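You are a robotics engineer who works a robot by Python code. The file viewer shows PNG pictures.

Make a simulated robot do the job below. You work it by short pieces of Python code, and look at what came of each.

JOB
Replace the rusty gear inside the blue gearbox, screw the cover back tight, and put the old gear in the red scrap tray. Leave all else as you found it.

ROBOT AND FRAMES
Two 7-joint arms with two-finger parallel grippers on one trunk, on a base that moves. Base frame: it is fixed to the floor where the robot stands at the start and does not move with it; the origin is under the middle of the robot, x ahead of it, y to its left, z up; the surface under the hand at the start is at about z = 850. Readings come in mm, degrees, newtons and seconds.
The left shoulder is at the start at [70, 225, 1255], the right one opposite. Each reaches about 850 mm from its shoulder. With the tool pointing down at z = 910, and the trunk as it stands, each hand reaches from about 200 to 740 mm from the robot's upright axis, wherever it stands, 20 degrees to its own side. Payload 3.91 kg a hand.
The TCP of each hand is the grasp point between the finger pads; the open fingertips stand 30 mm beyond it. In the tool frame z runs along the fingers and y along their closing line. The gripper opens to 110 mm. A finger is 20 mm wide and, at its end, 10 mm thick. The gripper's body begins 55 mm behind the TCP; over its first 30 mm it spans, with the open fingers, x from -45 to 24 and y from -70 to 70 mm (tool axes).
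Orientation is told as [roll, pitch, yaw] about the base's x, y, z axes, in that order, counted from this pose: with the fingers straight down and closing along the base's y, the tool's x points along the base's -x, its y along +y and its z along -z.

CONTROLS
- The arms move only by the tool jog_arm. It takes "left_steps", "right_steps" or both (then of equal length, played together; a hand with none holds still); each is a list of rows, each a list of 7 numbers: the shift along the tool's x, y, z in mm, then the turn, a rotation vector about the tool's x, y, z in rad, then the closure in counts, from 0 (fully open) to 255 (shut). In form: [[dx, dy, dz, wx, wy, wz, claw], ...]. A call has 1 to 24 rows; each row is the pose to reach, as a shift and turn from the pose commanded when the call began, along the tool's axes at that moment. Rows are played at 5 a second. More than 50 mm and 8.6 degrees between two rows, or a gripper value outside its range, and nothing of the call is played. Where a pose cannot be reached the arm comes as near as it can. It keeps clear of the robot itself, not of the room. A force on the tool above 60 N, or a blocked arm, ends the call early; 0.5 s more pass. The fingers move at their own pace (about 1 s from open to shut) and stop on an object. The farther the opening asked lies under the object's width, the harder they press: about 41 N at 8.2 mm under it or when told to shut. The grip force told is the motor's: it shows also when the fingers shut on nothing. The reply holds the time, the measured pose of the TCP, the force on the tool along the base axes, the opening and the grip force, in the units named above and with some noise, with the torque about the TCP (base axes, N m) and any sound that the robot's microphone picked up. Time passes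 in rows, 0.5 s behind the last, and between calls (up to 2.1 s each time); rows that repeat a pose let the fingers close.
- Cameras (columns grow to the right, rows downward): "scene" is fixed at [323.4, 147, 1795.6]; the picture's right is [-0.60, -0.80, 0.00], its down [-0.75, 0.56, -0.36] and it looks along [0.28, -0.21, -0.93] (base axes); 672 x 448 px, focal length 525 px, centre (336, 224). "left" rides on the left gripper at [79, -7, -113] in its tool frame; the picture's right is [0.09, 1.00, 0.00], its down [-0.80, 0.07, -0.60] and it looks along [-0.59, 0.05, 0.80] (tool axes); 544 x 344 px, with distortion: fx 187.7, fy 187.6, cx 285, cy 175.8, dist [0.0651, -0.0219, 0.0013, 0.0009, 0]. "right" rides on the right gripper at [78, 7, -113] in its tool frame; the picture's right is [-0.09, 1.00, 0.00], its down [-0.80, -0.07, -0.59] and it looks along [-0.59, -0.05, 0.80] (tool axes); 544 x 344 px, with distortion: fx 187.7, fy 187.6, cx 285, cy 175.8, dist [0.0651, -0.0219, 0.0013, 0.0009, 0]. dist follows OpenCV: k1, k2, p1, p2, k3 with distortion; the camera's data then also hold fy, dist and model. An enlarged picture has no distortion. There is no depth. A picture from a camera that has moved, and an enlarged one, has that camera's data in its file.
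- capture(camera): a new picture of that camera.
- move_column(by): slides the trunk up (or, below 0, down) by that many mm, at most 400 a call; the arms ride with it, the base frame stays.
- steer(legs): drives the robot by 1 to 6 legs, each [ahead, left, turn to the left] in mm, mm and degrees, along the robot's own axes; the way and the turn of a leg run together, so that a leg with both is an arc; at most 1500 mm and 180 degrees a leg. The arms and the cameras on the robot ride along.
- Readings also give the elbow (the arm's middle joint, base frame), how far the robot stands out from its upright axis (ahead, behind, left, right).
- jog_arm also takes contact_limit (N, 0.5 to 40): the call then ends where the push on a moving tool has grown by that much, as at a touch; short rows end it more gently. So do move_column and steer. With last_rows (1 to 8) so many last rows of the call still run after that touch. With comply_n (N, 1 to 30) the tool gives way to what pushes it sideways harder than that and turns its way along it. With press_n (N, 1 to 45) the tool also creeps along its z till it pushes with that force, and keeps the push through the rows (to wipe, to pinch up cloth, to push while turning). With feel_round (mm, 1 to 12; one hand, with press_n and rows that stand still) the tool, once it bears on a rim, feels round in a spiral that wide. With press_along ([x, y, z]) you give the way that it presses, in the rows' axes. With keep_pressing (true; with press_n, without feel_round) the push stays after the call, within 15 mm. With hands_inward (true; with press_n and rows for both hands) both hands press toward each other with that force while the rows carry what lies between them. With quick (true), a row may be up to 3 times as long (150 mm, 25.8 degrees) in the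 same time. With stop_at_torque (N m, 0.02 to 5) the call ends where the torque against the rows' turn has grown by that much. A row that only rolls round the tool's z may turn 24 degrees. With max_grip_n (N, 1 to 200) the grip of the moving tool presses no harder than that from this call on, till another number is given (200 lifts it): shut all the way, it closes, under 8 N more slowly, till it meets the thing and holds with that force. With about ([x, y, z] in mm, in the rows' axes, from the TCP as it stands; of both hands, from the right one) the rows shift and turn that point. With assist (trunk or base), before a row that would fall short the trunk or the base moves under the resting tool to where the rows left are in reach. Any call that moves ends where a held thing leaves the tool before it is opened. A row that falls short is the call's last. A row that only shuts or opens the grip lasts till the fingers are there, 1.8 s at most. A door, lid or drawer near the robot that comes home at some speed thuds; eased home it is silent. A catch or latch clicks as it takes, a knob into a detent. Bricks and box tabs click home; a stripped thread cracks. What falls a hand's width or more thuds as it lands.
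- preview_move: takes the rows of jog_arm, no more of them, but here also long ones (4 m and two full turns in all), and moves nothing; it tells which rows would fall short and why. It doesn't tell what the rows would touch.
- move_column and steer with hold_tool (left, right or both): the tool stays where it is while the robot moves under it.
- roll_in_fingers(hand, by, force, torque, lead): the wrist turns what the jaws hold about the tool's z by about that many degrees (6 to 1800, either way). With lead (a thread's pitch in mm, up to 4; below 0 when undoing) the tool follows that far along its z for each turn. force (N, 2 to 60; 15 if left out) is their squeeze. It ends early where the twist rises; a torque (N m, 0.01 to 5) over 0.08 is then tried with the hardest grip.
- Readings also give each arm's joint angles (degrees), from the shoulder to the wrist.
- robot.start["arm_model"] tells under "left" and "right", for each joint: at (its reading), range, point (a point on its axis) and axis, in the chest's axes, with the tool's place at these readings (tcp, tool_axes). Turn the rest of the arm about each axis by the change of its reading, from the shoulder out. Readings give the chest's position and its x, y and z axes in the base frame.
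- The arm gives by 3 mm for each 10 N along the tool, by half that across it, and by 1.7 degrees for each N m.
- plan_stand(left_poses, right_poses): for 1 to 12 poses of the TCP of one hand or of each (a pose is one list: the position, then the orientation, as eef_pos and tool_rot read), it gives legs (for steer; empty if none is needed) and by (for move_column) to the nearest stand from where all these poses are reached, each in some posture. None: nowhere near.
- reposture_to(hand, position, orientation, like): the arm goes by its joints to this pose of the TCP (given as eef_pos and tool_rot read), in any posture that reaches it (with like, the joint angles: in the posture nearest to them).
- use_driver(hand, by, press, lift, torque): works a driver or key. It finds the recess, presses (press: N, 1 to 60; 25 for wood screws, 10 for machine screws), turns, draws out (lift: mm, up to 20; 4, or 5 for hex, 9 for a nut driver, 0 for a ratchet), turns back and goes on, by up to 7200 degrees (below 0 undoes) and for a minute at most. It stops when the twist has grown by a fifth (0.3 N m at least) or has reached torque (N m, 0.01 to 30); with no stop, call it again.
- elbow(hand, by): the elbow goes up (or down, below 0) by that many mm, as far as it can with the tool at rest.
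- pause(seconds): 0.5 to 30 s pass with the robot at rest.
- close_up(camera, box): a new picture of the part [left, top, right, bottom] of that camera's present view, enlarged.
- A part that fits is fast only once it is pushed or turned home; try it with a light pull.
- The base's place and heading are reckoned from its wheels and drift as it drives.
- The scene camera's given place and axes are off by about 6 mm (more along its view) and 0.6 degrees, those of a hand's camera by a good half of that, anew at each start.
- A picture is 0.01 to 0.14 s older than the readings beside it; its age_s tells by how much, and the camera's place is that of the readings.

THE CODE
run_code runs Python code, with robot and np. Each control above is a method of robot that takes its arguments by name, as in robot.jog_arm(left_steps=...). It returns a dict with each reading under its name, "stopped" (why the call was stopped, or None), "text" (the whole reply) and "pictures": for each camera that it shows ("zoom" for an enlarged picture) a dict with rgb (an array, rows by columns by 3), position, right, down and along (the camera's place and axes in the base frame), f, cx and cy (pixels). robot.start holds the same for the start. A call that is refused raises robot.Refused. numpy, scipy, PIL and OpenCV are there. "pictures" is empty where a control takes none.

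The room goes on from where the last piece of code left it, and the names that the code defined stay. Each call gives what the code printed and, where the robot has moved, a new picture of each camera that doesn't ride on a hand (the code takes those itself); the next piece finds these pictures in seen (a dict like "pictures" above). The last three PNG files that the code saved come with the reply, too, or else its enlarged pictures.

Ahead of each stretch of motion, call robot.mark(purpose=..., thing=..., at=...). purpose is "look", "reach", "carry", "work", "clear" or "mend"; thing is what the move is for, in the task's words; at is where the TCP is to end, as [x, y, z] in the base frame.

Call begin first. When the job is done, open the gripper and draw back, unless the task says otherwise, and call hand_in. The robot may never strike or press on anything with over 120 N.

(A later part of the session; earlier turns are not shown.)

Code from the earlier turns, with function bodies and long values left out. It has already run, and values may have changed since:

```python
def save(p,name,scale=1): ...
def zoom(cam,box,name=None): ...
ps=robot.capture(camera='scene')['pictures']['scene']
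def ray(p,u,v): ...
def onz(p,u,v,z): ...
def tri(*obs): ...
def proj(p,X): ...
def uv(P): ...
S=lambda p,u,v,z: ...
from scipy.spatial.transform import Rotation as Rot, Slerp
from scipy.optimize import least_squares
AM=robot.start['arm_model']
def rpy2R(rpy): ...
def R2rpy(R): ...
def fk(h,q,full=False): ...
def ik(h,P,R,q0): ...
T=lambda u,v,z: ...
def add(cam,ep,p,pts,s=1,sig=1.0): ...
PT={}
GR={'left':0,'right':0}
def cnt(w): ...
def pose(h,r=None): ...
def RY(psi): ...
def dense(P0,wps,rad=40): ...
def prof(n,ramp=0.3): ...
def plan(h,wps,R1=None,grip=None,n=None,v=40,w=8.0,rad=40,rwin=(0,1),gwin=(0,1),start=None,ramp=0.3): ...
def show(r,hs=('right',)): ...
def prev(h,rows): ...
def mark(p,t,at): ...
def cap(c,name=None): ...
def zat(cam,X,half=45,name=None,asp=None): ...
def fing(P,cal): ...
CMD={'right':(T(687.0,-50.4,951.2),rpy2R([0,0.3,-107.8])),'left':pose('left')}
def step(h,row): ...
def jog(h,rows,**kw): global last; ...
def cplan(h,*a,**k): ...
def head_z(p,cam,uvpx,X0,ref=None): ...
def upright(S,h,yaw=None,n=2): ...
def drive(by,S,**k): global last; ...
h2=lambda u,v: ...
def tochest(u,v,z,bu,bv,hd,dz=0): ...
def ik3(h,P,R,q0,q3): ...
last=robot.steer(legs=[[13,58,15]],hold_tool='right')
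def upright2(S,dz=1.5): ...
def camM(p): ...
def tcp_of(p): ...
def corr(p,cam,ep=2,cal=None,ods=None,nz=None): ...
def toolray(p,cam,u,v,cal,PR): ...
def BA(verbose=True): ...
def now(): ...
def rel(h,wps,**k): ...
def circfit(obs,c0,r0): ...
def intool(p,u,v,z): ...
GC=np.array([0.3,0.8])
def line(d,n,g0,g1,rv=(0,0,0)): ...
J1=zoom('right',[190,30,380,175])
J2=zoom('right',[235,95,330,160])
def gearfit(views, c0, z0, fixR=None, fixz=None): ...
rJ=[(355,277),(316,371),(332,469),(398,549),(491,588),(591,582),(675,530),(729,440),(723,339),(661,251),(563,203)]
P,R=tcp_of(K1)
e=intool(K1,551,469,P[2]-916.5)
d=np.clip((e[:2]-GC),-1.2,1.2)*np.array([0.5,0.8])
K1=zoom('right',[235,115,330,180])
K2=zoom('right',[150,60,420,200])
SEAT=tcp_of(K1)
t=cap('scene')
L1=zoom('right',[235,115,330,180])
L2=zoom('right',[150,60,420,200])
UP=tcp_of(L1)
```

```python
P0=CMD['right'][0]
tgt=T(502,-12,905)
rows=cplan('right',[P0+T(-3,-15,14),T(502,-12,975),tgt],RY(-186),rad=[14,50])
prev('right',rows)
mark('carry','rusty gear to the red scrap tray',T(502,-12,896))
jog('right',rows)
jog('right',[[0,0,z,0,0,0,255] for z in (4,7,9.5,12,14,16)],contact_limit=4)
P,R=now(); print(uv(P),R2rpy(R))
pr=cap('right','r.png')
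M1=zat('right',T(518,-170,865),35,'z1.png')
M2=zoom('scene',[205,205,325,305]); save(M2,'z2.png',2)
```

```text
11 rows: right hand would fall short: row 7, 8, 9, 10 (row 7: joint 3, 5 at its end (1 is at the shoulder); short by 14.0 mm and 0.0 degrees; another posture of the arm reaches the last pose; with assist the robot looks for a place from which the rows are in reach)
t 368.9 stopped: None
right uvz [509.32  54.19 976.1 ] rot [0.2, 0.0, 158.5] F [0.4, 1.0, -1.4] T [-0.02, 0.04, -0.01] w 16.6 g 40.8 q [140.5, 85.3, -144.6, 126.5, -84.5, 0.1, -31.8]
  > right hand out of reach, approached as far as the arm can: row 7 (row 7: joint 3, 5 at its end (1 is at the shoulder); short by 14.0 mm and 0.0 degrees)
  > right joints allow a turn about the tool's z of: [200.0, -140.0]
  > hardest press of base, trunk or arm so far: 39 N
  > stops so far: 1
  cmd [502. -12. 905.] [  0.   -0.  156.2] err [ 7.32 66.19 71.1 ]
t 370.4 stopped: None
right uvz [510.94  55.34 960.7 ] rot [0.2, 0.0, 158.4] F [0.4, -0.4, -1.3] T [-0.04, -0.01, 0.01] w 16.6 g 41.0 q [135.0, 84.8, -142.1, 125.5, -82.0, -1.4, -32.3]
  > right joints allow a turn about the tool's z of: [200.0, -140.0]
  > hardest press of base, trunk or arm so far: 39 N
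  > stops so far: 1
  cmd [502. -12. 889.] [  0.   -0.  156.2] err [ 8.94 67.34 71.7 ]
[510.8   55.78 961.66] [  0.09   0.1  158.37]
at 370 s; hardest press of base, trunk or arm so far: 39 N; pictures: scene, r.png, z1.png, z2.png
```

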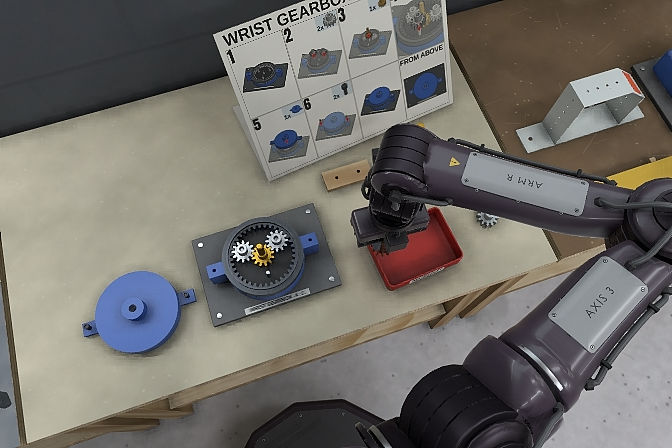

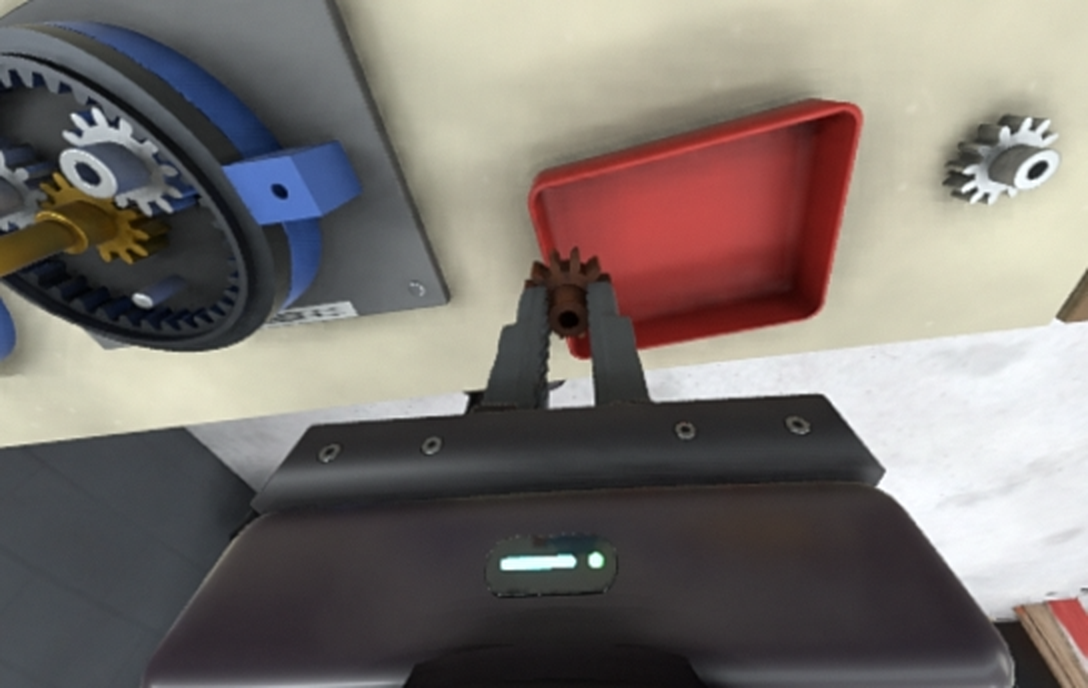

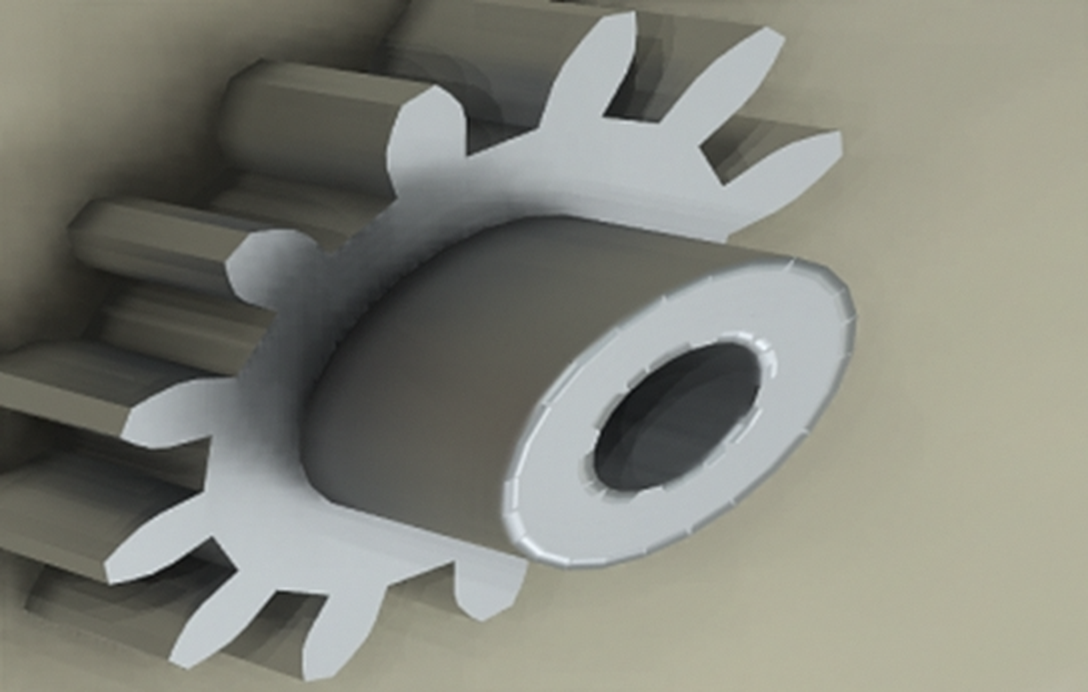

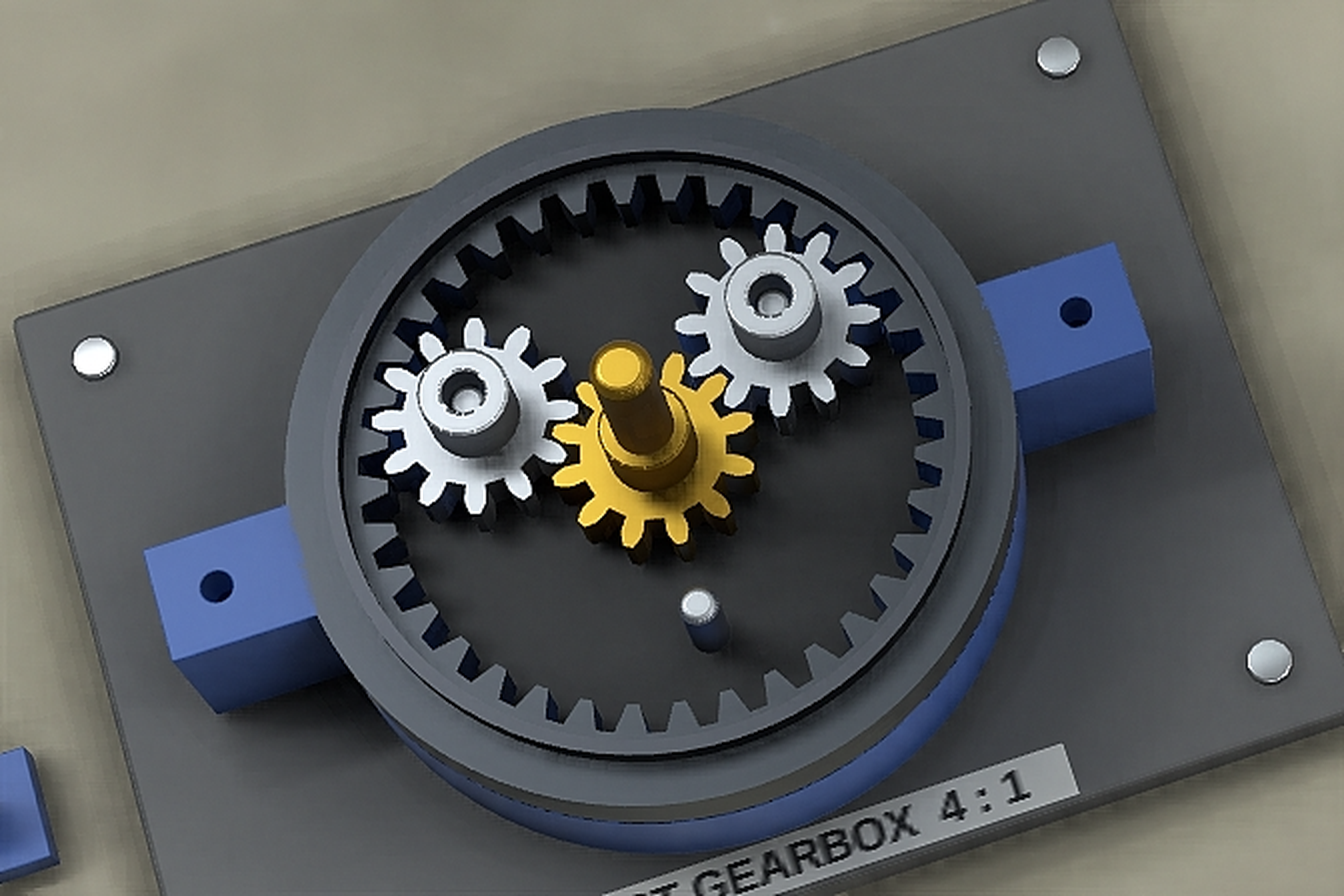

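```python
CMD['right']=now()
print(last['robot x, y, heading'],last['trunk travel left (down, up)'])
bx,by,bh=last['robot x, y, heading']; bu,bv,_=uv(np.array([bx,by,0])); hd=bh+17.8; print(bu,bv,hd)
rg=np.array(AM['right']['range'])
def best(P,R,q0):
    out=[]
    for q3 in (-145,-135,-125,-115,-105):
        q,e=ik3('right',P,R,q0,q3)
        if e<0.5: out.append((min((q-rg[:,0])[:6].min(),(rg[:,1]-q)[:6].min()),q))
    return max(out,key=lambda t:t[0]) if out else (None,q)
for dz in (0,80,140,180):
    print('dz',dz)
    for n,u,v,z,psi in [('here',511,56,961,-184),('tray hi',502,-12,950,-186),('tray',502,-12,896,-186),('mid',510,-90,930,-190),('new hi',518,-170,925,-194),('new',518,-170,892,-194),('key',687,-53,953,-90)]:
        m,q=best(tochest(u,v,z,bu,bv,hd,dz),rpy2R([0,0,psi-hd]),np.array([115,75,-130,115,-70,0,-50.]))
        print('  ',n,None if m is None else round(m),q.round(0))
```

```text
[174.1, 272.4, -2.5] [-748.0, 192.0]
82.49432620445639 312.58159917703523 15.3
dz 0
   here 3 [ 127.   84. -135.  124.  -81.   -2.  -32.]
   tray hi 0 [  97.   97. -105.  120.  -84.   -5.  -45.]
   tray 12 [  85.   94. -105.  117.  -72.   -8.  -47.]
   mid 4 [  94.  102. -105.  109.  -80.   -4.  -58.]
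   new hi 5 [  94.  104. -105.   95.  -79.   -2.  -69.]
   new 13 [  85.  101. -105.   94.  -71.   -0.  -69.]
   key 12 [ 114.   63. -135.   74.  -70.   16. -156.]
dz 80
   here 16 [ 101.   81. -125.  118.  -68.  -10.  -36.]
   tray hi 17 [  80.   92. -105.  115.  -67.  -10.  -48.]
   tray 28 [  79.   87. -115.  109.  -56.  -11.  -50.]
   mid 22 [  76.   96. -105.  104.  -62.   -5.  -59.]
   new hi 24 [  74.   97. -105.   90.  -60.    2.  -67.]
   new 31 [  67.   93. -105.   87.  -53.    3.  -66.]
   key 21 [  96.   62. -125.   68.  -63.   13. -156.]
dz 140
   here 25 [  81.   77. -115.  111.  -59.  -14.  -40.]
   tray hi 29 [  78.   86. -115.  108.  -55.  -11.  -50.]
   tray 37 [  60.   80. -105.  100.  -47.  -12.  -52.]
   mid 34 [  65.   89. -105.   97.  -50.   -5.  -59.]
   new hi 36 [  62.   90. -105.   84.  -48.    4.  -65.]
   new 42 [  57.   85. -105.   79.  -42.    5.  -64.]
   key 25 [  81.   59. -115.   60.  -59.   11. -159.]
dz 180
   here 32 [  74.   73. -115.  106.  -52.  -15.  -42.]
   tray hi 35 [  62.   82. -105.  102.  -49.  -12.  -52.]
   tray 42 [  55.   75. -105.   94.  -41.  -12.  -54.]
   mid 41 [  58.   84. -105.   91.  -43.   -4.  -59.]
   new hi 42 [  56.   84. -105.   78.  -41.    6.  -64.]
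   new 42 [  51.   79. -105.   72.  -36.    7.  -63.]
   key 30 [  74.   54. -115.   54.  -54.   13. -159.]
at 370 s; hardest press of base, trunk or arm so far: 39 N; pictures: none, as the robot has not moved
```

```python
mark('carry','rusty gear to the red scrap tray (trunk up for reach)',T(502,-12,896))
last=robot.move_column(by=85,hold_tool='right'); show(last)
CMD['right']=now(); print(uv(CMD['right'][0]))
def ok(h,rows):
    t=robot.preview_move(**{h+'_steps':np.array(rows).tolist()})['text']; print(len(rows),'rows:',t); return t.startswith('every row')
rows=cplan('right',[T(502,-12,950),T(502,-12,905)],RY(-186),rad=35)
if ok('right',rows):
    jog('right',rows)
    if 'out of reach' not in last['text']:
        jog('right',[[0,0,z,0,0,0,255] for z in (4,7,9.5,12,14,16)],contact_limit=4)
P,R=now(); print(uv(P),R2rpy(R))
pr=cap('right','r.png')
```

```text
t 372.3 stopped: None
right uvz [511.    55.15 960.6 ] rot [0.2, 0.0, 158.4] F [0.2, 0.3, -1.3] T [0.0, -0.03, 0.0] w 16.6 g 40.6 q [116.6, 79.2, -143.0, 119.4, -64.1, -8.7, -35.1]
  > hardest press of base, trunk or arm so far: 39 N
  > stops so far: 1
[510.49  55.7  959.64]
4 rows: every row is in reach
t 374.3 stopped: None
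right uvz [502.28 -12.87 906.  ] rot [-0.1, -0.2, 156.7] F [-0.3, 0.9, -1.3] T [0.0, 0.01, 0.02] w 16.6 g 40.6 q [111.3, 87.7, -146.0, 110.5, -56.7, -10.6, -50.1]
  > right joints allow a turn about the tool's z of: [220.0, -120.0]
  > hardest press of base, trunk or arm so far: 39 N
  > stops so far: 1
  cmd [502. -12. 905.] [  0.    0.  156.2] err [ 0.28 -0.87  1.  ]
t 375.7 stopped: stopped in row 5 (right hand): the force on the tool changed by as much as was asked; the commanded pose now lies on the row's line, as far along as the tool got
right uvz [502.02 -13.06 899.  ] rot [0.0, -0.2, 156.7] F [-0.5, -1.0, -0.4] T [-0.08, 0.0, 0.03] w 16.6 g 40.6 q [109.8, 86.1, -146.8, 109.6, -54.3, -10.3, -49.9]
  > right joints allow a turn about the tool's z of: [220.0, -120.0]
  > hardest press of base, trunk or arm so far: 39 N
  > stops so far: 1
  > stopped in row 5 (right hand): the force on the tool changed by as much as was asked; the commanded pose now lies on the row's line, as far along as the tool got
  cmd [502.02 -13.06 899.  ] [  0.   -0.2 156.7] err [0. 0. 0.]
[504.16 -12.88 898.18] [ -0.07  -0.2  156.61]
at 376 s; hardest press of base, trunk or arm so far: 39 N; pictures: scene, r.png
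```

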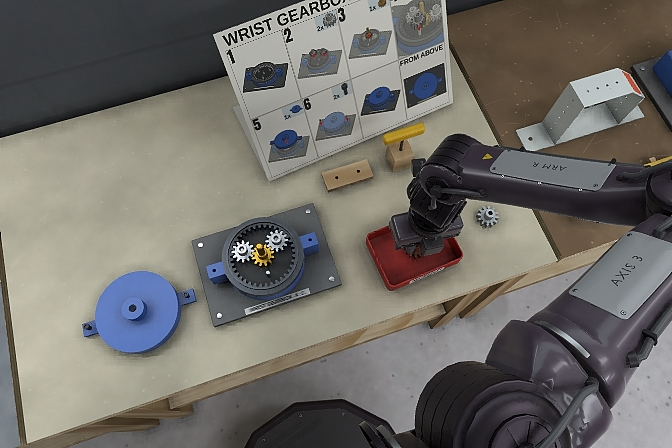

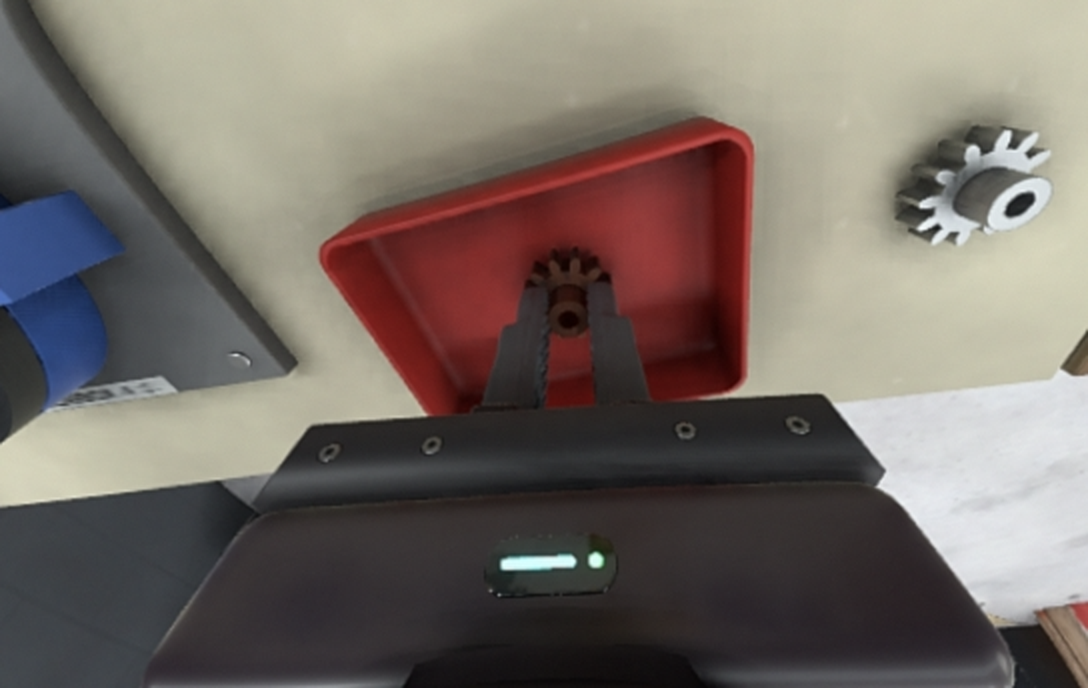

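```python
CMD['right']=now(); P0=CMD['right'][0]
tgt=T(518,-170.4,918)
GR['right']=cnt(34)
rows=cplan('right',[P0+[0,0,42],tgt+[0,0,20],tgt],RY(-193.5),rad=[22,20],rwin=(0.12,0.95),v=32)
rows=np.vstack([[0,0,0,0,0,0,cnt(34)],rows])
if ok('right',rows):
    mark('clear','rusty gear',P0+[0,0,40])
    jog('right',rows[:1])
    mark('reach','new gear',T(518,-170.4,892))
    jog('right',rows[1:])
    N1=zoom('right',[235,95,330,160]); save(N1,'z1.png',2)
    P,R=tcp_of(N1); print(uv(P),R2rpy(R))
```

```text
10 rows: every row is in reach
t 377.1 stopped: None
right uvz [502.28 -13.19 898.7 ] rot [-0.1, -0.3, 156.7] F [0.4, -0.5, 0.1] T [0.0, 0.0, -0.02] w 34.8 g 0.0 q [109.8, 86.4, -146.7, 109.7, -54.4, -10.4, -50.0]
  > right joints allow a turn about the tool's z of: [220.0, -120.0]
  > hardest press of base, trunk or arm so far: 39 N
  > stops so far: 1
  cmd [504.16 -12.88 898.18] [ -0.07  -0.2  156.61] err [-1.88 -0.31  0.52]
t 379.3 stopped: None
right uvz [ 516.29 -170.01  919.3 ] rot [0.1, -0.2, 148.4] F [-0.2, -0.8, -1.5] T [-0.02, -0.02, -0.03] w 34.8 g 0.1 q [95.6, 98.4, -124.4, 89.9, -61.1, -0.8, -69.6]
  > right joints allow a turn about the tool's z of: [240.0, -100.0]
  > hardest press of base, trunk or arm so far: 39 N
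  > stops so far: 1
  cmd [ 518.  -170.4  918. ] [  0.    0.  148.7] err [-1.71  0.39  1.3 ]
[ 515.9 -170.   918.7] [  0.07  -0.15 148.35]
at 379 s; hardest press of base, trunk or arm so far: 39 N; pictures: scene, z1.png
```

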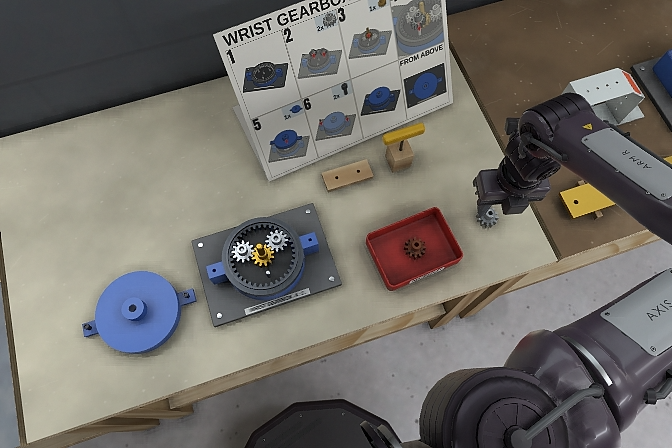

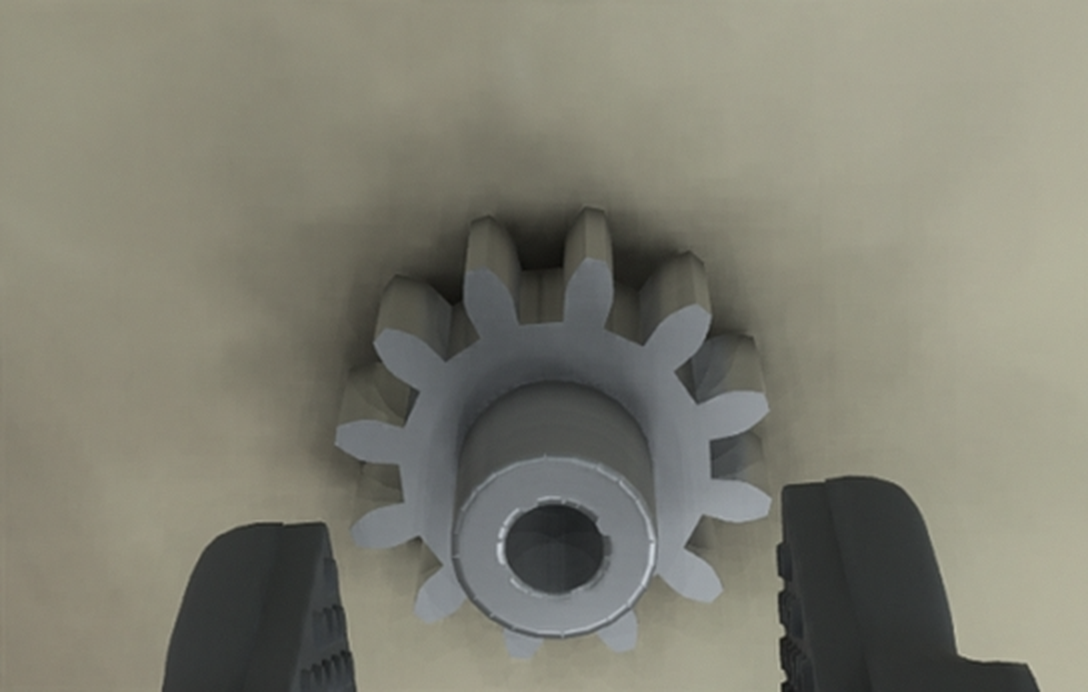

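```python
def toolpic(p):
    P,R=tcp_of(p); q=corr(p,'right'); q=dict(q)
    q.update(position=R.T@(q['position']-P),right=R.T@q['right'],down=R.T@q['down'],along=R.T@q['along']); return q
def gear_tool(p,tips,hub,z0,Rt=20.1,H=14.4):
    q=toolpic(p); X=np.array([onz(q,*h2(*t),z0) for t in tips]); c=onz(q,*h2(*hub),z0-H)[:2]
    ph=np.degrees(np.angle(np.exp(12j*np.arctan2(X[:,1]-c[1],X[:,0]-c[0])).mean()))/12
    def f(x):
        a=np.radians(x[3]+30*np.arange(12)); pp=(proj(q,np.c_[x[0]+Rt*np.cos(a),x[1]+Rt*np.sin(a),np.full(12,x[2])])+.5)*2-.5; r=[]
        for t in tips: d=pp-np.array(t); r+=list(d[np.linalg.norm(d,axis=1).argmin()])
        r+=list((proj(q,np.array([x[0],x[1],x[2]-H]))+.5)*2-.5-np.array(hub)); return np.array(r)
    s=least_squares(f,[c[0],c[1],z0,ph]); x=s.x.copy(); x[3]%=30; return x,round(float(np.sqrt(np.mean(s.fun**2))),2)
gN,_=gear_tool(N1,[(479,269),(594,260),(704,309),(767,403),(769,507),(715,594),(622,652),(522,658),(423,617),(353,537),(335,437),(380,336)],(554,547),59); print('new',gN,_)
print('old hover',gear_tool(J2,rJ,(522,474),69.5))
gO,_=gear_tool(L1,[(367,236),(474,167),(604,153),(728,208),(524,581),(638,571)],(564,475),33); print('old in hand',gO,_)
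```

```text
new [-0.68 -0.12 57.78 15.1 ] 1.63
old hover (array([ 0.31, -3.18, 70.41, 15.22]), 1.41)
old in hand [-0.39  0.65 34.08 14.84] 1.61
at 379 s; hardest press of base, trunk or arm so far: 39 N; pictures: none, as the robot has not moved
```

```python
d=gN[:3]-gO[:3]; print(d)
rows=line(d,5,GR['right'],cnt(25)); rows.append(rows[-1][:6]+[255])
if ok('right',rows):
    jog('right',rows)
N2=zoom('right',[235,115,330,180]); save(N2,'z1.png',2)
P,R=tcp_of(N2); print(uv(P),R2rpy(R))
```

```text
[-0.29 -0.77 23.7 ]
6 rows: every row is in reach
t 381.0 stopped: None
right uvz [ 514.81 -169.02  894.9 ] rot [0.0, -0.2, 148.4] F [0.0, 1.1, 0.3] T [0.02, -0.03, -0.02] w 16.3 g 41.5 q [92.8, 95.4, -127.8, 88.0, -55.1, 0.9, -68.2]
  > right joints allow a turn about the tool's z of: [240.0, -100.0]
  > hardest press of base, trunk or arm so far: 39 N
  > stops so far: 1
  cmd [ 517.9  -169.59  894.3 ] [  0.    0.  148.7] err [-3.08  0.57  0.6 ]
[ 515.59 -168.47  895.38] [  0.01  -0.28 148.32]
at 381 s; hardest press of base, trunk or arm so far: 39 N; pictures: scene, z1.png
```

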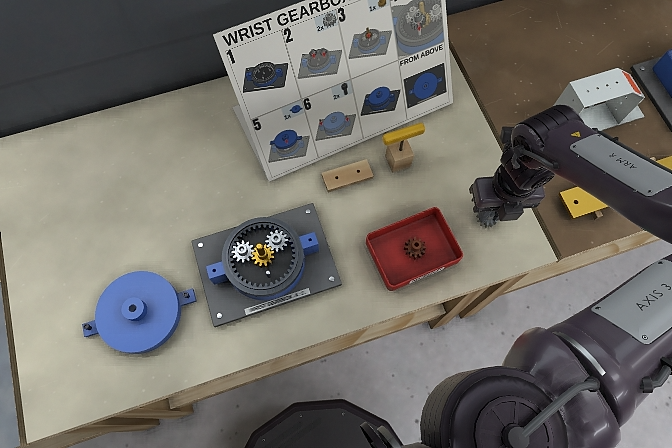

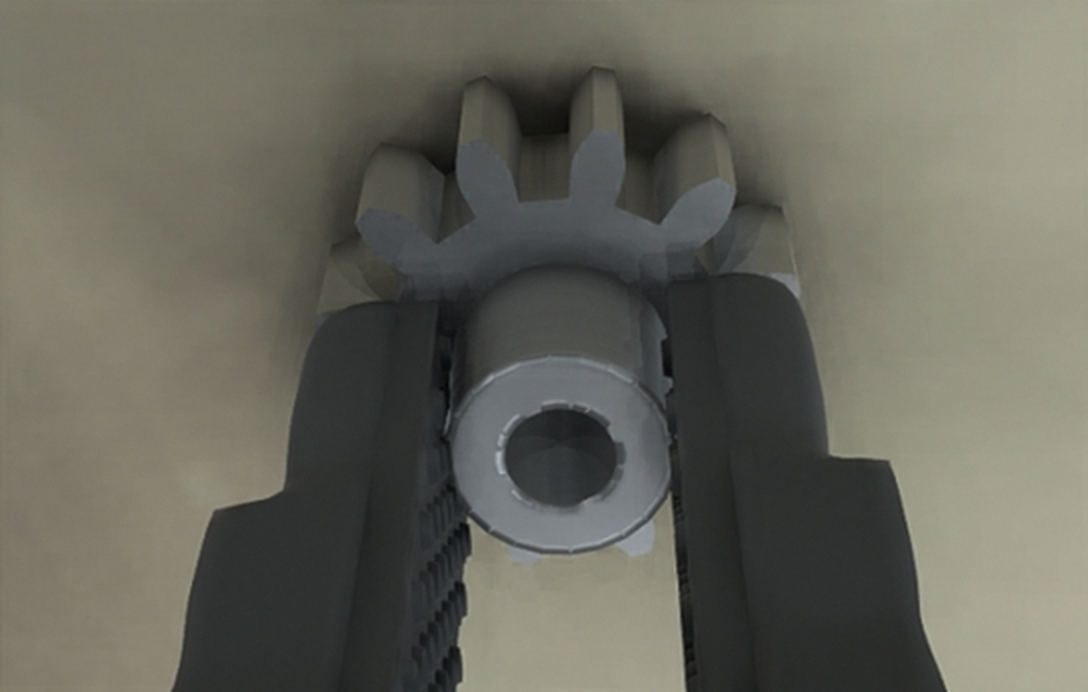

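```python
P0=CMD['right'][0]
tgt=T(529.5,257.5,961)
rows=cplan('right',[P0+[0,0,55],T(527,140,978),T(529.5,257.5,978),tgt],RY(-180),rad=[40,40,16],rwin=(0.05,0.8))
if ok('right',rows):
    mark('carry','new gear to the empty pin',T(530,257.5,935))
    jog('right',rows)
    O1=zoom('right',[235,115,330,180]); save(O1,'z1.png',2)
    O2=zoom('right',[150,60,420,200]); save(O2,'z2.png',2)
    P,R=tcp_of(O1); print(uv(P),R2rpy(R))
```

```text
16 rows: every row is in reach
t 385.2 stopped: None
right uvz [527.98 257.74 963.  ] rot [0.1, 0.0, 162.0] F [0.1, -0.2, -1.4] T [0.01, 0.05, -0.01] w 16.3 g 41.4 q [88.2, 43.3, -109.7, 109.9, -70.6, -8.5, -9.2]
  > right joints allow a turn about the tool's z of: [180.0, -170.0]
  > hardest press of base, trunk or arm so far: 39 N
  > stops so far: 1
  cmd [529.5 257.5 961. ] [  0.    0.  162.2] err [-1.52  0.24  2.  ]
[529.46 257.01 960.9 ] [  0.09   0.21 161.94]
at 385 s; hardest press of base, trunk or arm so far: 39 N; pictures: scene, z1.png, z2.png
```

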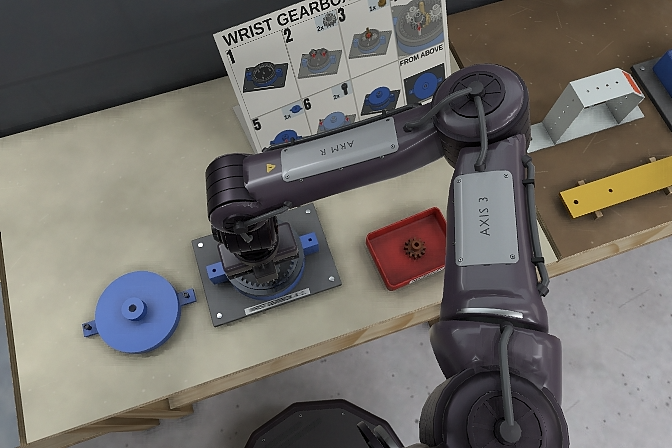

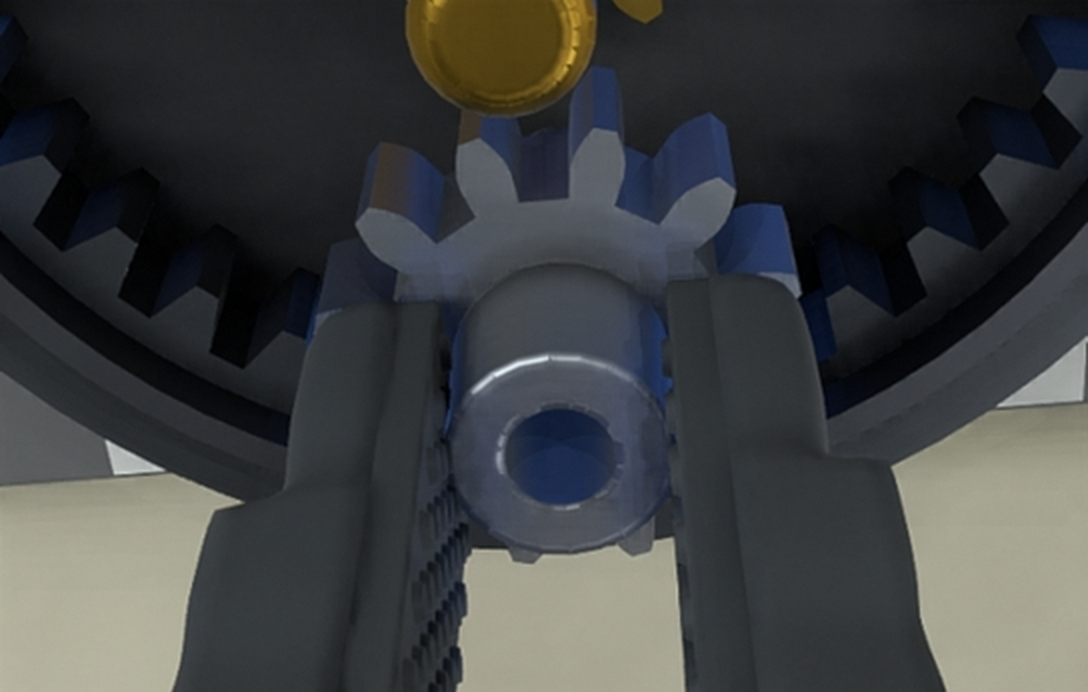

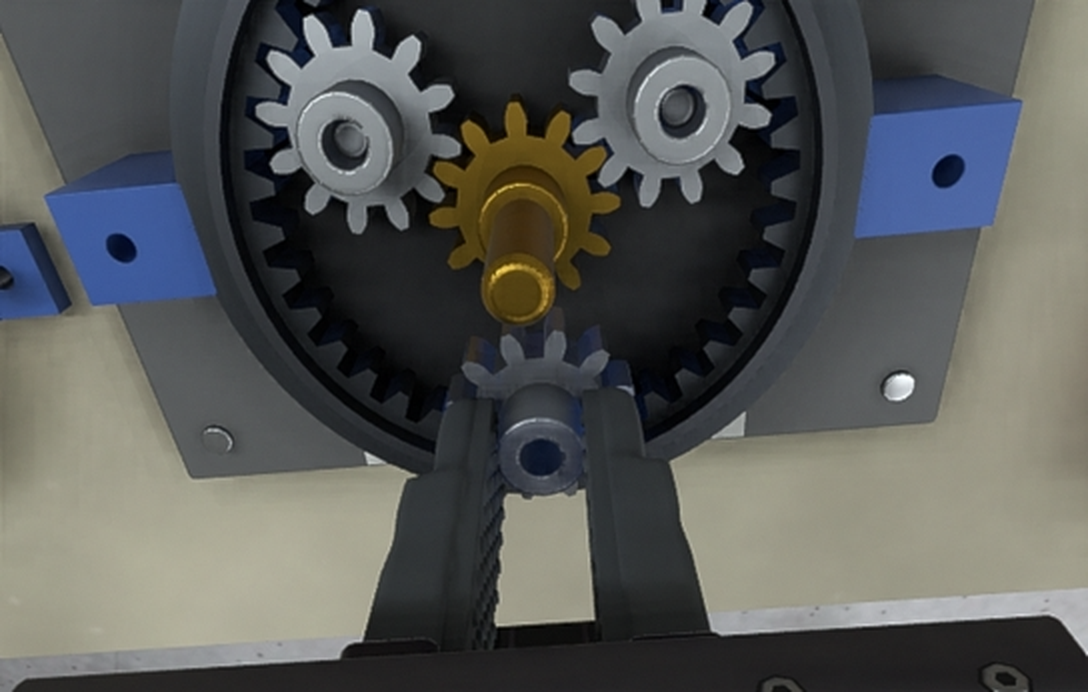

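```python
LM=dict(hL=np.r_[PT['sL'][:2],900.3],hR=np.r_[PT['sR'][:2],900.3],shaft=PT['shaft'],NR=PT['NR'],NL=PT['NL'],FR=PT['FR'],FL=PT['FL'])
def locate(items,s=2):
    p0=items[0][0]; P,R=tcp_of(p0)
    def f(x):
        Rn=Rot.from_rotvec(np.radians(x[3:])).as_matrix()@R; Pn=P+x[:3]; r=[]
        for p,pts in items:
            q=toolpic(p)
            for n,px in pts.items(): r+=list(((proj(q,Rn.T@(LM[n]-Pn))+.5)*s-.5-np.array(px))/1.5)
        return np.r_[r,x[3:]/[.1,.1,.3],x[:3]/3]
    o=least_squares(f,np.zeros(6)); x=o.x
    print('  corr',uv(x[:3]),x[3:],'rms',np.sqrt(np.mean(o.fun[:-6]**2)).round(2))
    return P+x[:3],Rot.from_rotvec(np.radians(x[3:])).as_matrix()@R
Pk,Rk=locate([(K2,dict(hL=(64,297),hR=(1010,218),shaft=(522,377),NR=(931,436),NL=(184,490)))])
Pl,Rl=locate([(L2,dict(hL=(135,247),hR=(931,179),shaft=(522,296),NR=(885,384),NL=(222,435)))])
Po,Ro=locate([(O2,dict(hL=(121,247),hR=(948,171),shaft=(518,294),NR=(898,386),NL=(216,439)))])
gH,_=gear_tool(O1,[(365,213),(470,143),(603,130),(727,183),(524,562),(639,554)],(560,456),33); print('new in hand',gH,_,gO)
PIN=Pk+Rk@(gO[:3]); print('seat',uv(PIN),R2rpy(Rk),'up',uv(Pl+Rl@(gO[:3]+[0,0,13])),'now bottom',uv(Po+Ro@(gH[:3]+[0,0,13])),R2rpy(Ro))
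print('pin by scene',[uv(onz(corr(M2,'scene'),*h2(699,604),z)) for z in (908,911)])
```

```text
corr [ 1.03 -0.79 -0.35] [0.02 0.13 0.1 ] rms 0.77
  corr [1.02 0.26 0.12] [-0.    0.12 -0.02] rms 0.9
  corr [ 0.02 -0.05  0.62] [0.06 0.12 0.08] rms 0.92
new in hand [ 1.63  0.71 33.85 14.64] 1.59 [-0.39  0.65 34.08 14.84]
seat [530.95 256.74 900.53] [  0.41  -0.13 162.43] up [531.65 255.98 920.97] now bottom [531.18 256.18 914.67] [  0.07   0.08 162.02]
pin by scene [array([530.99, 256.86, 908.  ]), array([530.08, 256.77, 911.  ])]
at 385 s; hardest press of base, trunk or arm so far: 39 N; pictures: none, as the robot has not moved
```

```python
mark('work','new gear (onto its pin, into mesh)',T(529.3,257.5,934))
rows=[[-0.2,-0.55,z,0,0,0,255] for z in (2,5,8,12,15,18,21,24,26.5,28.5,30.5,32)]
jog('right',rows,contact_limit=6)
O3=zoom('right',[235,115,330,180]); save(O3,'z1.png',2)
O4=zoom('right',[150,60,420,200]); save(O4,'z2.png',2)
P,R=tcp_of(O3); print(uv(P),R2rpy(R))
```

```text
t 388.0 stopped: stopped in row 12 (right hand): the force on the tool changed by as much as was asked; the commanded pose now lies on the row's line, as far along as the tool got
right uvz [528.41 259.03 935.6 ] rot [0.0, 0.1, 161.7] F [2.8, -1.1, -1.3] T [0.03, -0.01, -0.14] w 16.1 g 40.5 q [85.4, 41.9, -111.2, 107.2, -67.5, -10.6, -10.6]
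  > right joints allow a turn about the tool's z of: [190.0, -170.0]
  > hardest press of base, trunk or arm so far: 39 N
  > stops so far: 1
  > stopped in row 12 (right hand): the force on the tool changed by as much as was asked; the commanded pose now lies on the row's line, as far along as the tool got
  cmd [528.41 259.03 935.6 ] [  0.    0.1 161.7] err [0. 0. 0.]
[528.17 258.59 934.14] [ -0.02   0.27 161.6 ]
at 388 s; hardest press of base, trunk or arm so far: 39 N; pictures: scene, z1.png, z2.png
```

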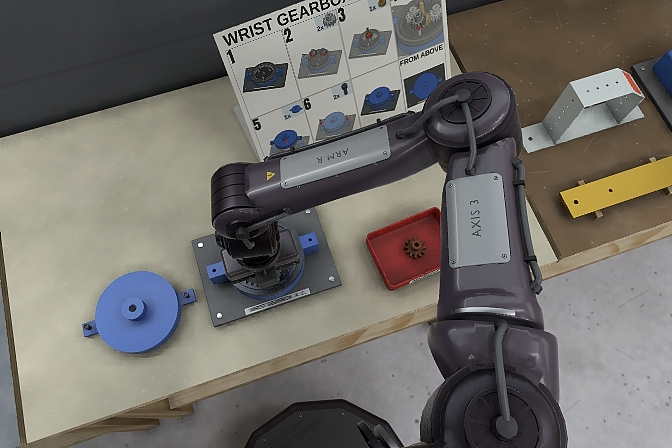

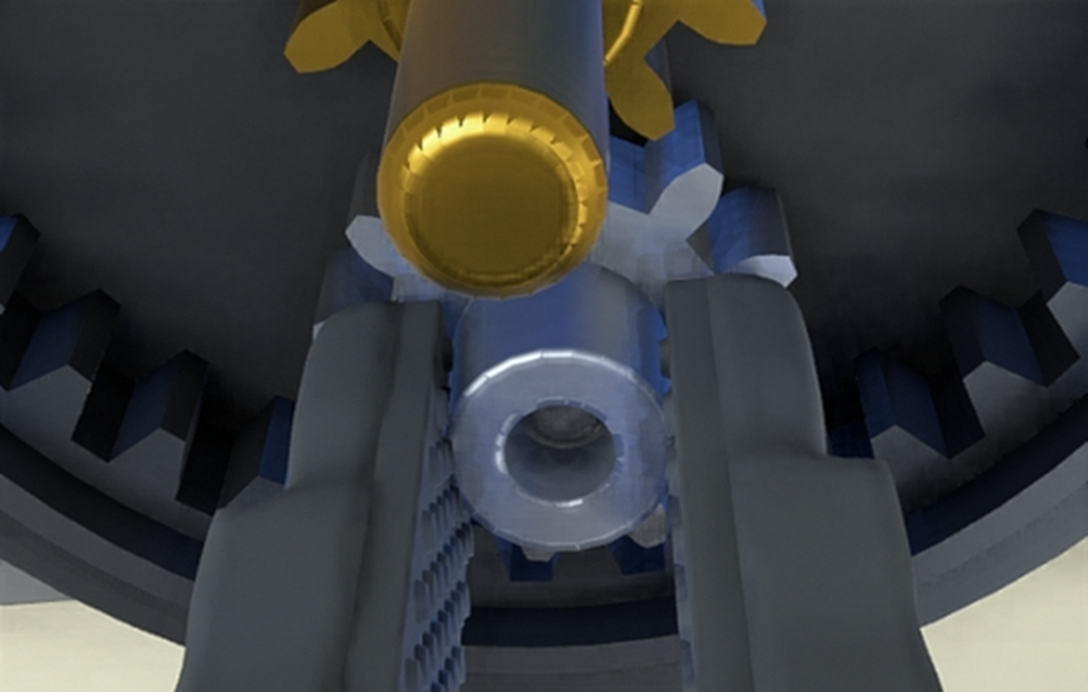

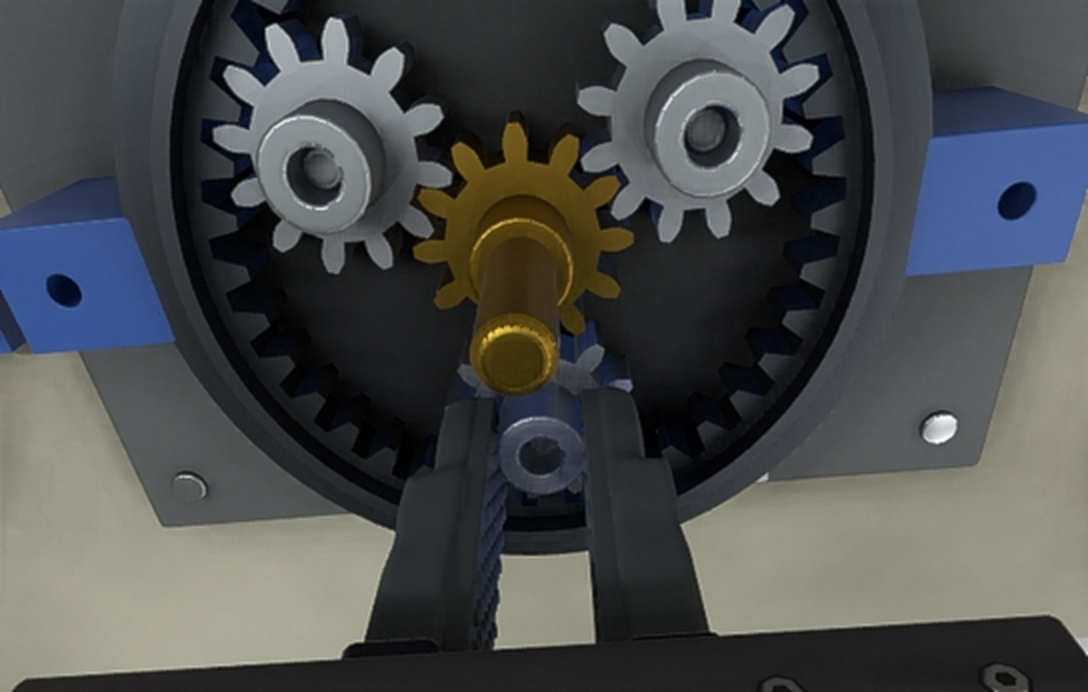

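```python
Pq,Rq=locate([(O4,dict(hL=(64,290),hR=(1017,200),NR=(939,427),NL=(189,486)))])
print(uv(Pq),R2rpy(Rq),'old',uv(Pk))
def wpic(p,P,R):
    q=toolpic(p); q.update(position=P+R@q['position'],right=R@q['right'],down=R@q['down'],along=R@q['along']); return q
def gf(q,tips,z0=901):
    return gearfit([(q,2,tips)],None,z0,fixR=20.1)
qk=wpic(K2,Pk,Rk); qq=wpic(O4,Pq,Rq)
print('sun before',gf(qk,[(516,138),(571,150),(620,191),(636,252),(622,302),(583,344),(440,317),(418,265),(423,207),(456,157)]))
print('sun now   ',gf(qq,[(514,121),(570,133),(617,179),(635,238),(618,294),(579,332),(436,307),(413,251),(420,191),(457,142)]))
print('shaft',uv(onz(qk,*h2(522,377),950.3)),uv(onz(qq,*h2(515,358),950.3)))
print('hub',uv(onz(wpic(K1,Pk,Rk),*h2(564,476),915)),uv(onz(wpic(O3,Pq,Rq),*h2(560,452),915)))
```

```text
corr [ 0.74 -0.65  0.69] [0.01 0.05 0.14] rms 0.72
[528.91 257.94 934.82] [ -0.01   0.21 161.74] old [531.41 257.63 934.61]
sun before (array([567.44, 256.85, 901.59,  20.1 ,  -0.42]), 0.76)
sun now    (array([567.49, 257.23, 902.  ,  20.1 ,  -1.75]), 0.73)
shaft [566.68 256.69 950.3 ] [566.67 257.12 950.3 ]
hub [530.83 256.67 915.  ] [530.47 257.25 915.  ]
at 388 s; hardest press of base, trunk or arm so far: 39 N; pictures: none, as the robot has not moved
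```

```python
CMD['right']=now()
mark('work','new gear (press home)',CMD['right'][0])
jog('right',[[0.3,0,1.5,0,0,0,255],[0.3,0,3,0,0,0,255],[0.3,0,3,0,0,0,255]])
print(uv(now()[0]))
mark('clear','new gear',T(529,258,980))
jog('right',[[0,0,-2.5,0,0,0,255],[0,0,-2.5,0,0,0,cnt(30)]]+[[0,0,-z,0,0,0,cnt(w)] for z,w in ((8,31),(20,34),(35,40),(48,46))])
Q1=zoom('right',[235,95,330,160]); save(Q1,'z1.png',2)
Q2=zoom('right',[190,30,380,175]); save(Q2,'z2.png',2)
```

```text
t 388.7 stopped: None
right uvz [528.41 259.03 935.6 ] rot [0.0, 0.0, 161.7] F [0.3, -1.9, 6.5] T [-0.03, 0.06, -0.11] w 16.1 g 41.8 q [85.3, 41.8, -111.2, 106.9, -67.5, -10.5, -10.8]
  > right joints allow a turn about the tool's z of: [190.0, -170.0]
  > hardest press of base, trunk or arm so far: 39 N
  > stops so far: 1
  cmd [528.48 258.58 931.14] [ -0.02   0.27 161.6 ] err [-0.07  0.45  4.46]
[528.15 258.58 934.15]
t 390.7 stopped: None
right uvz [527.23 258.44 978.7 ] rot [0.1, 0.0, 161.8] F [-0.3, -0.3, -0.4] T [0.0, 0.01, 0.0] w 46.2 g 0.0 q [89.7, 43.8, -107.9, 111.7, -73.1, -7.0, -7.7]
  > right joints allow a turn about the tool's z of: [180.0, -170.0]
  > hardest press of base, trunk or arm so far: 39 N
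  > stops so far: 1
  cmd [528.26 258.57 979.14] [ -0.02   0.27 161.6 ] err [-1.02 -0.12 -0.44]
at 391 s; hardest press of base, trunk or arm so far: 39 N; pictures: scene, z1.png, z2.png
```

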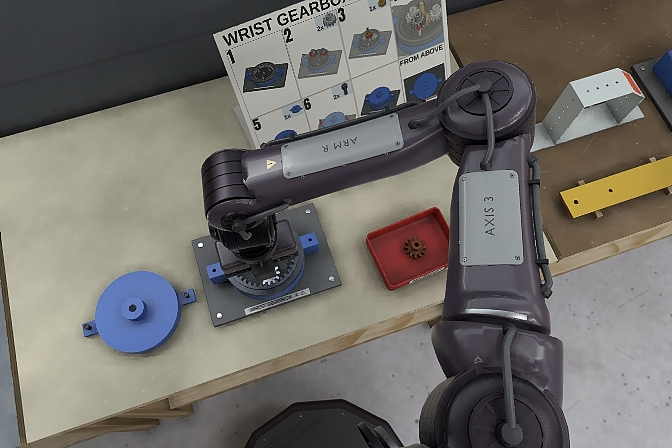

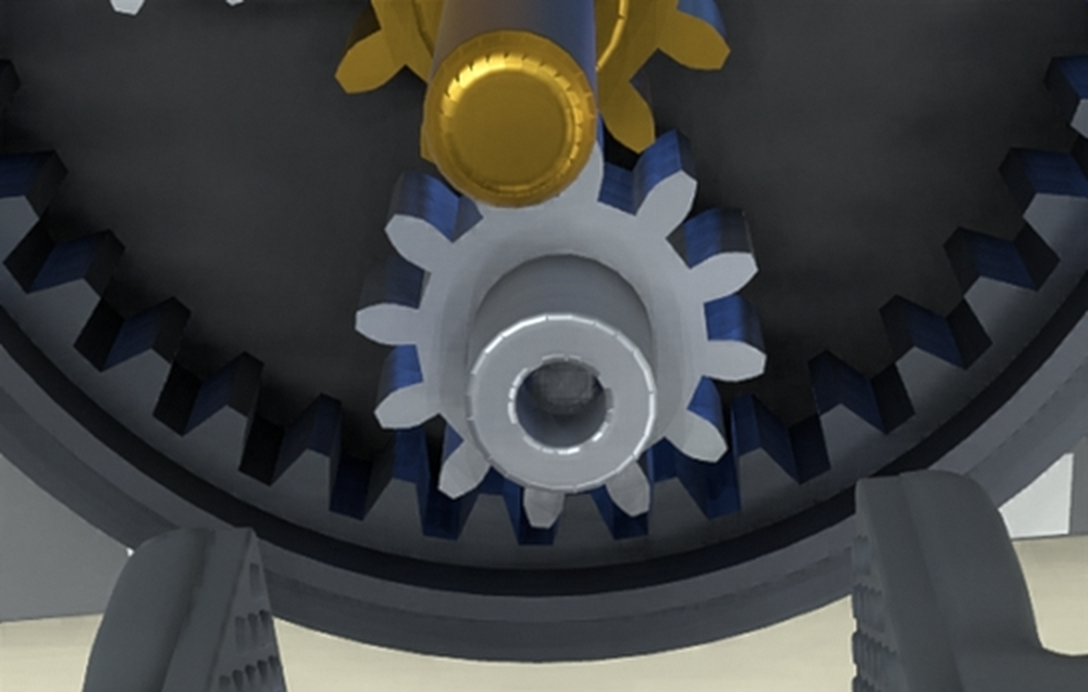

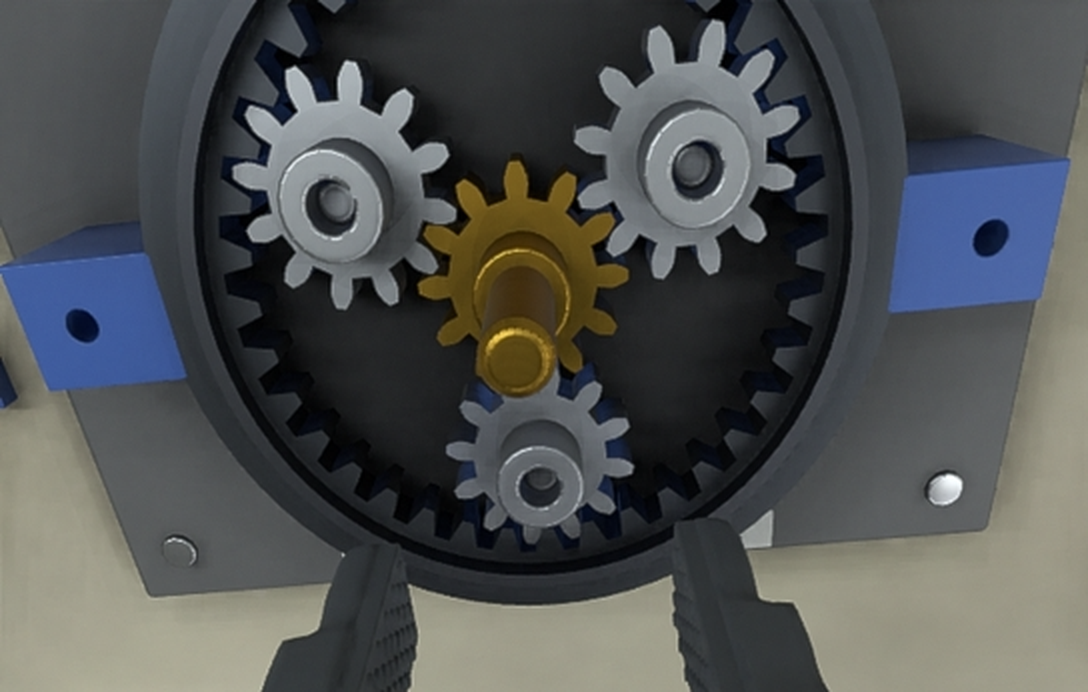

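```python
Pq,Rq=locate([(Q2,dict(hL=(82,325),hR=(991,237),NR=(944,489),NL=(178,552),shaft=(514,361)))])
q=wpic(Q1,Pq,Rq); print('new',gf(q,[(390,221),(356,320),(378,419),(448,496),(542,526),(639,513),(718,454),(763,362),(755,262),(688,177)]))
q=wpic(Q2,Pq,Rq); print('left',gf(q,[(349,62),(291,67),(246,112),(233,173),(251,238),(289,287),(342,308),(392,304),(455,214),(447,150),(408,91)]))
print('right',gf(q,[(714,20),(655,26),(604,71),(574,136),(578,199),(660,278),(710,273),(761,237),(794,179),(796,111),(769,51)]))
print('old',gf(wpic(J2,*locate([(J1,dict(hL=(52,350),hR=(981,272),NR=(934,516),NL=(156,571),shaft=(495,403)))])),rJ))
P0=CMD['right'][0]; tgt=T(550,496,930)
rows=cplan('right',[T(550,496,985),tgt],RY(-180),cnt(58),rad=50,gwin=(0,0.6))
if ok('right',rows):
    mark('reach','gearbox cover (knob)',T(550,496,904))
    jog('right',rows)
    S1=zoom('right',[160,80,410,195]); save(S1,'z1.png',2)
    S2=zoom('right',[225,110,335,180]); save(S2,'z2.png',2)
    P,R=tcp_of(S1); print(uv(P),R2rpy(R))
```

```text
corr [ 1.74 -1.86 -1.42] [ 0.11  0.03 -0.04] rms 0.94
new (array([531.38, 256.82, 901.18,  20.1 , -11.45]), 0.64)
left (array([584.99, 287.32, 901.97,  20.1 , -14.62]), 0.51)
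right (array([585.13, 225.76, 901.04,  20.1 , -15.  ]), 0.68)
  corr [ 1.71 -1.64 -0.35] [-0.01  0.11  0.01] rms 0.67
old (array([531.29, 256.91, 900.86,  20.1 , -14.93]), 0.7)
9 rows: every row is in reach
t 393.6 stopped: None
right uvz [549.41 495.57 929.5 ] rot [0.4, -0.2, 162.3] F [0.3, -0.2, 0.4] T [-0.02, 0.02, 0.01] w 56.9 g 0.1 q [86.6, -5.4, -115.6, 63.8, -65.8, 7.8, -3.5]
  > right joints allow a turn about the tool's z of: [190.0, -190.0]
  > hardest press of base, trunk or arm so far: 39 N
  > stops so far: 1
  cmd [550. 496. 930.] [  0.    0.  162.2] err [-0.59 -0.43 -0.5 ]
[548.92 494.06 928.9 ] [  0.27  -0.17 162.28]
at 394 s; hardest press of base, trunk or arm so far: 39 N; pictures: scene, z1.png, z2.png
```

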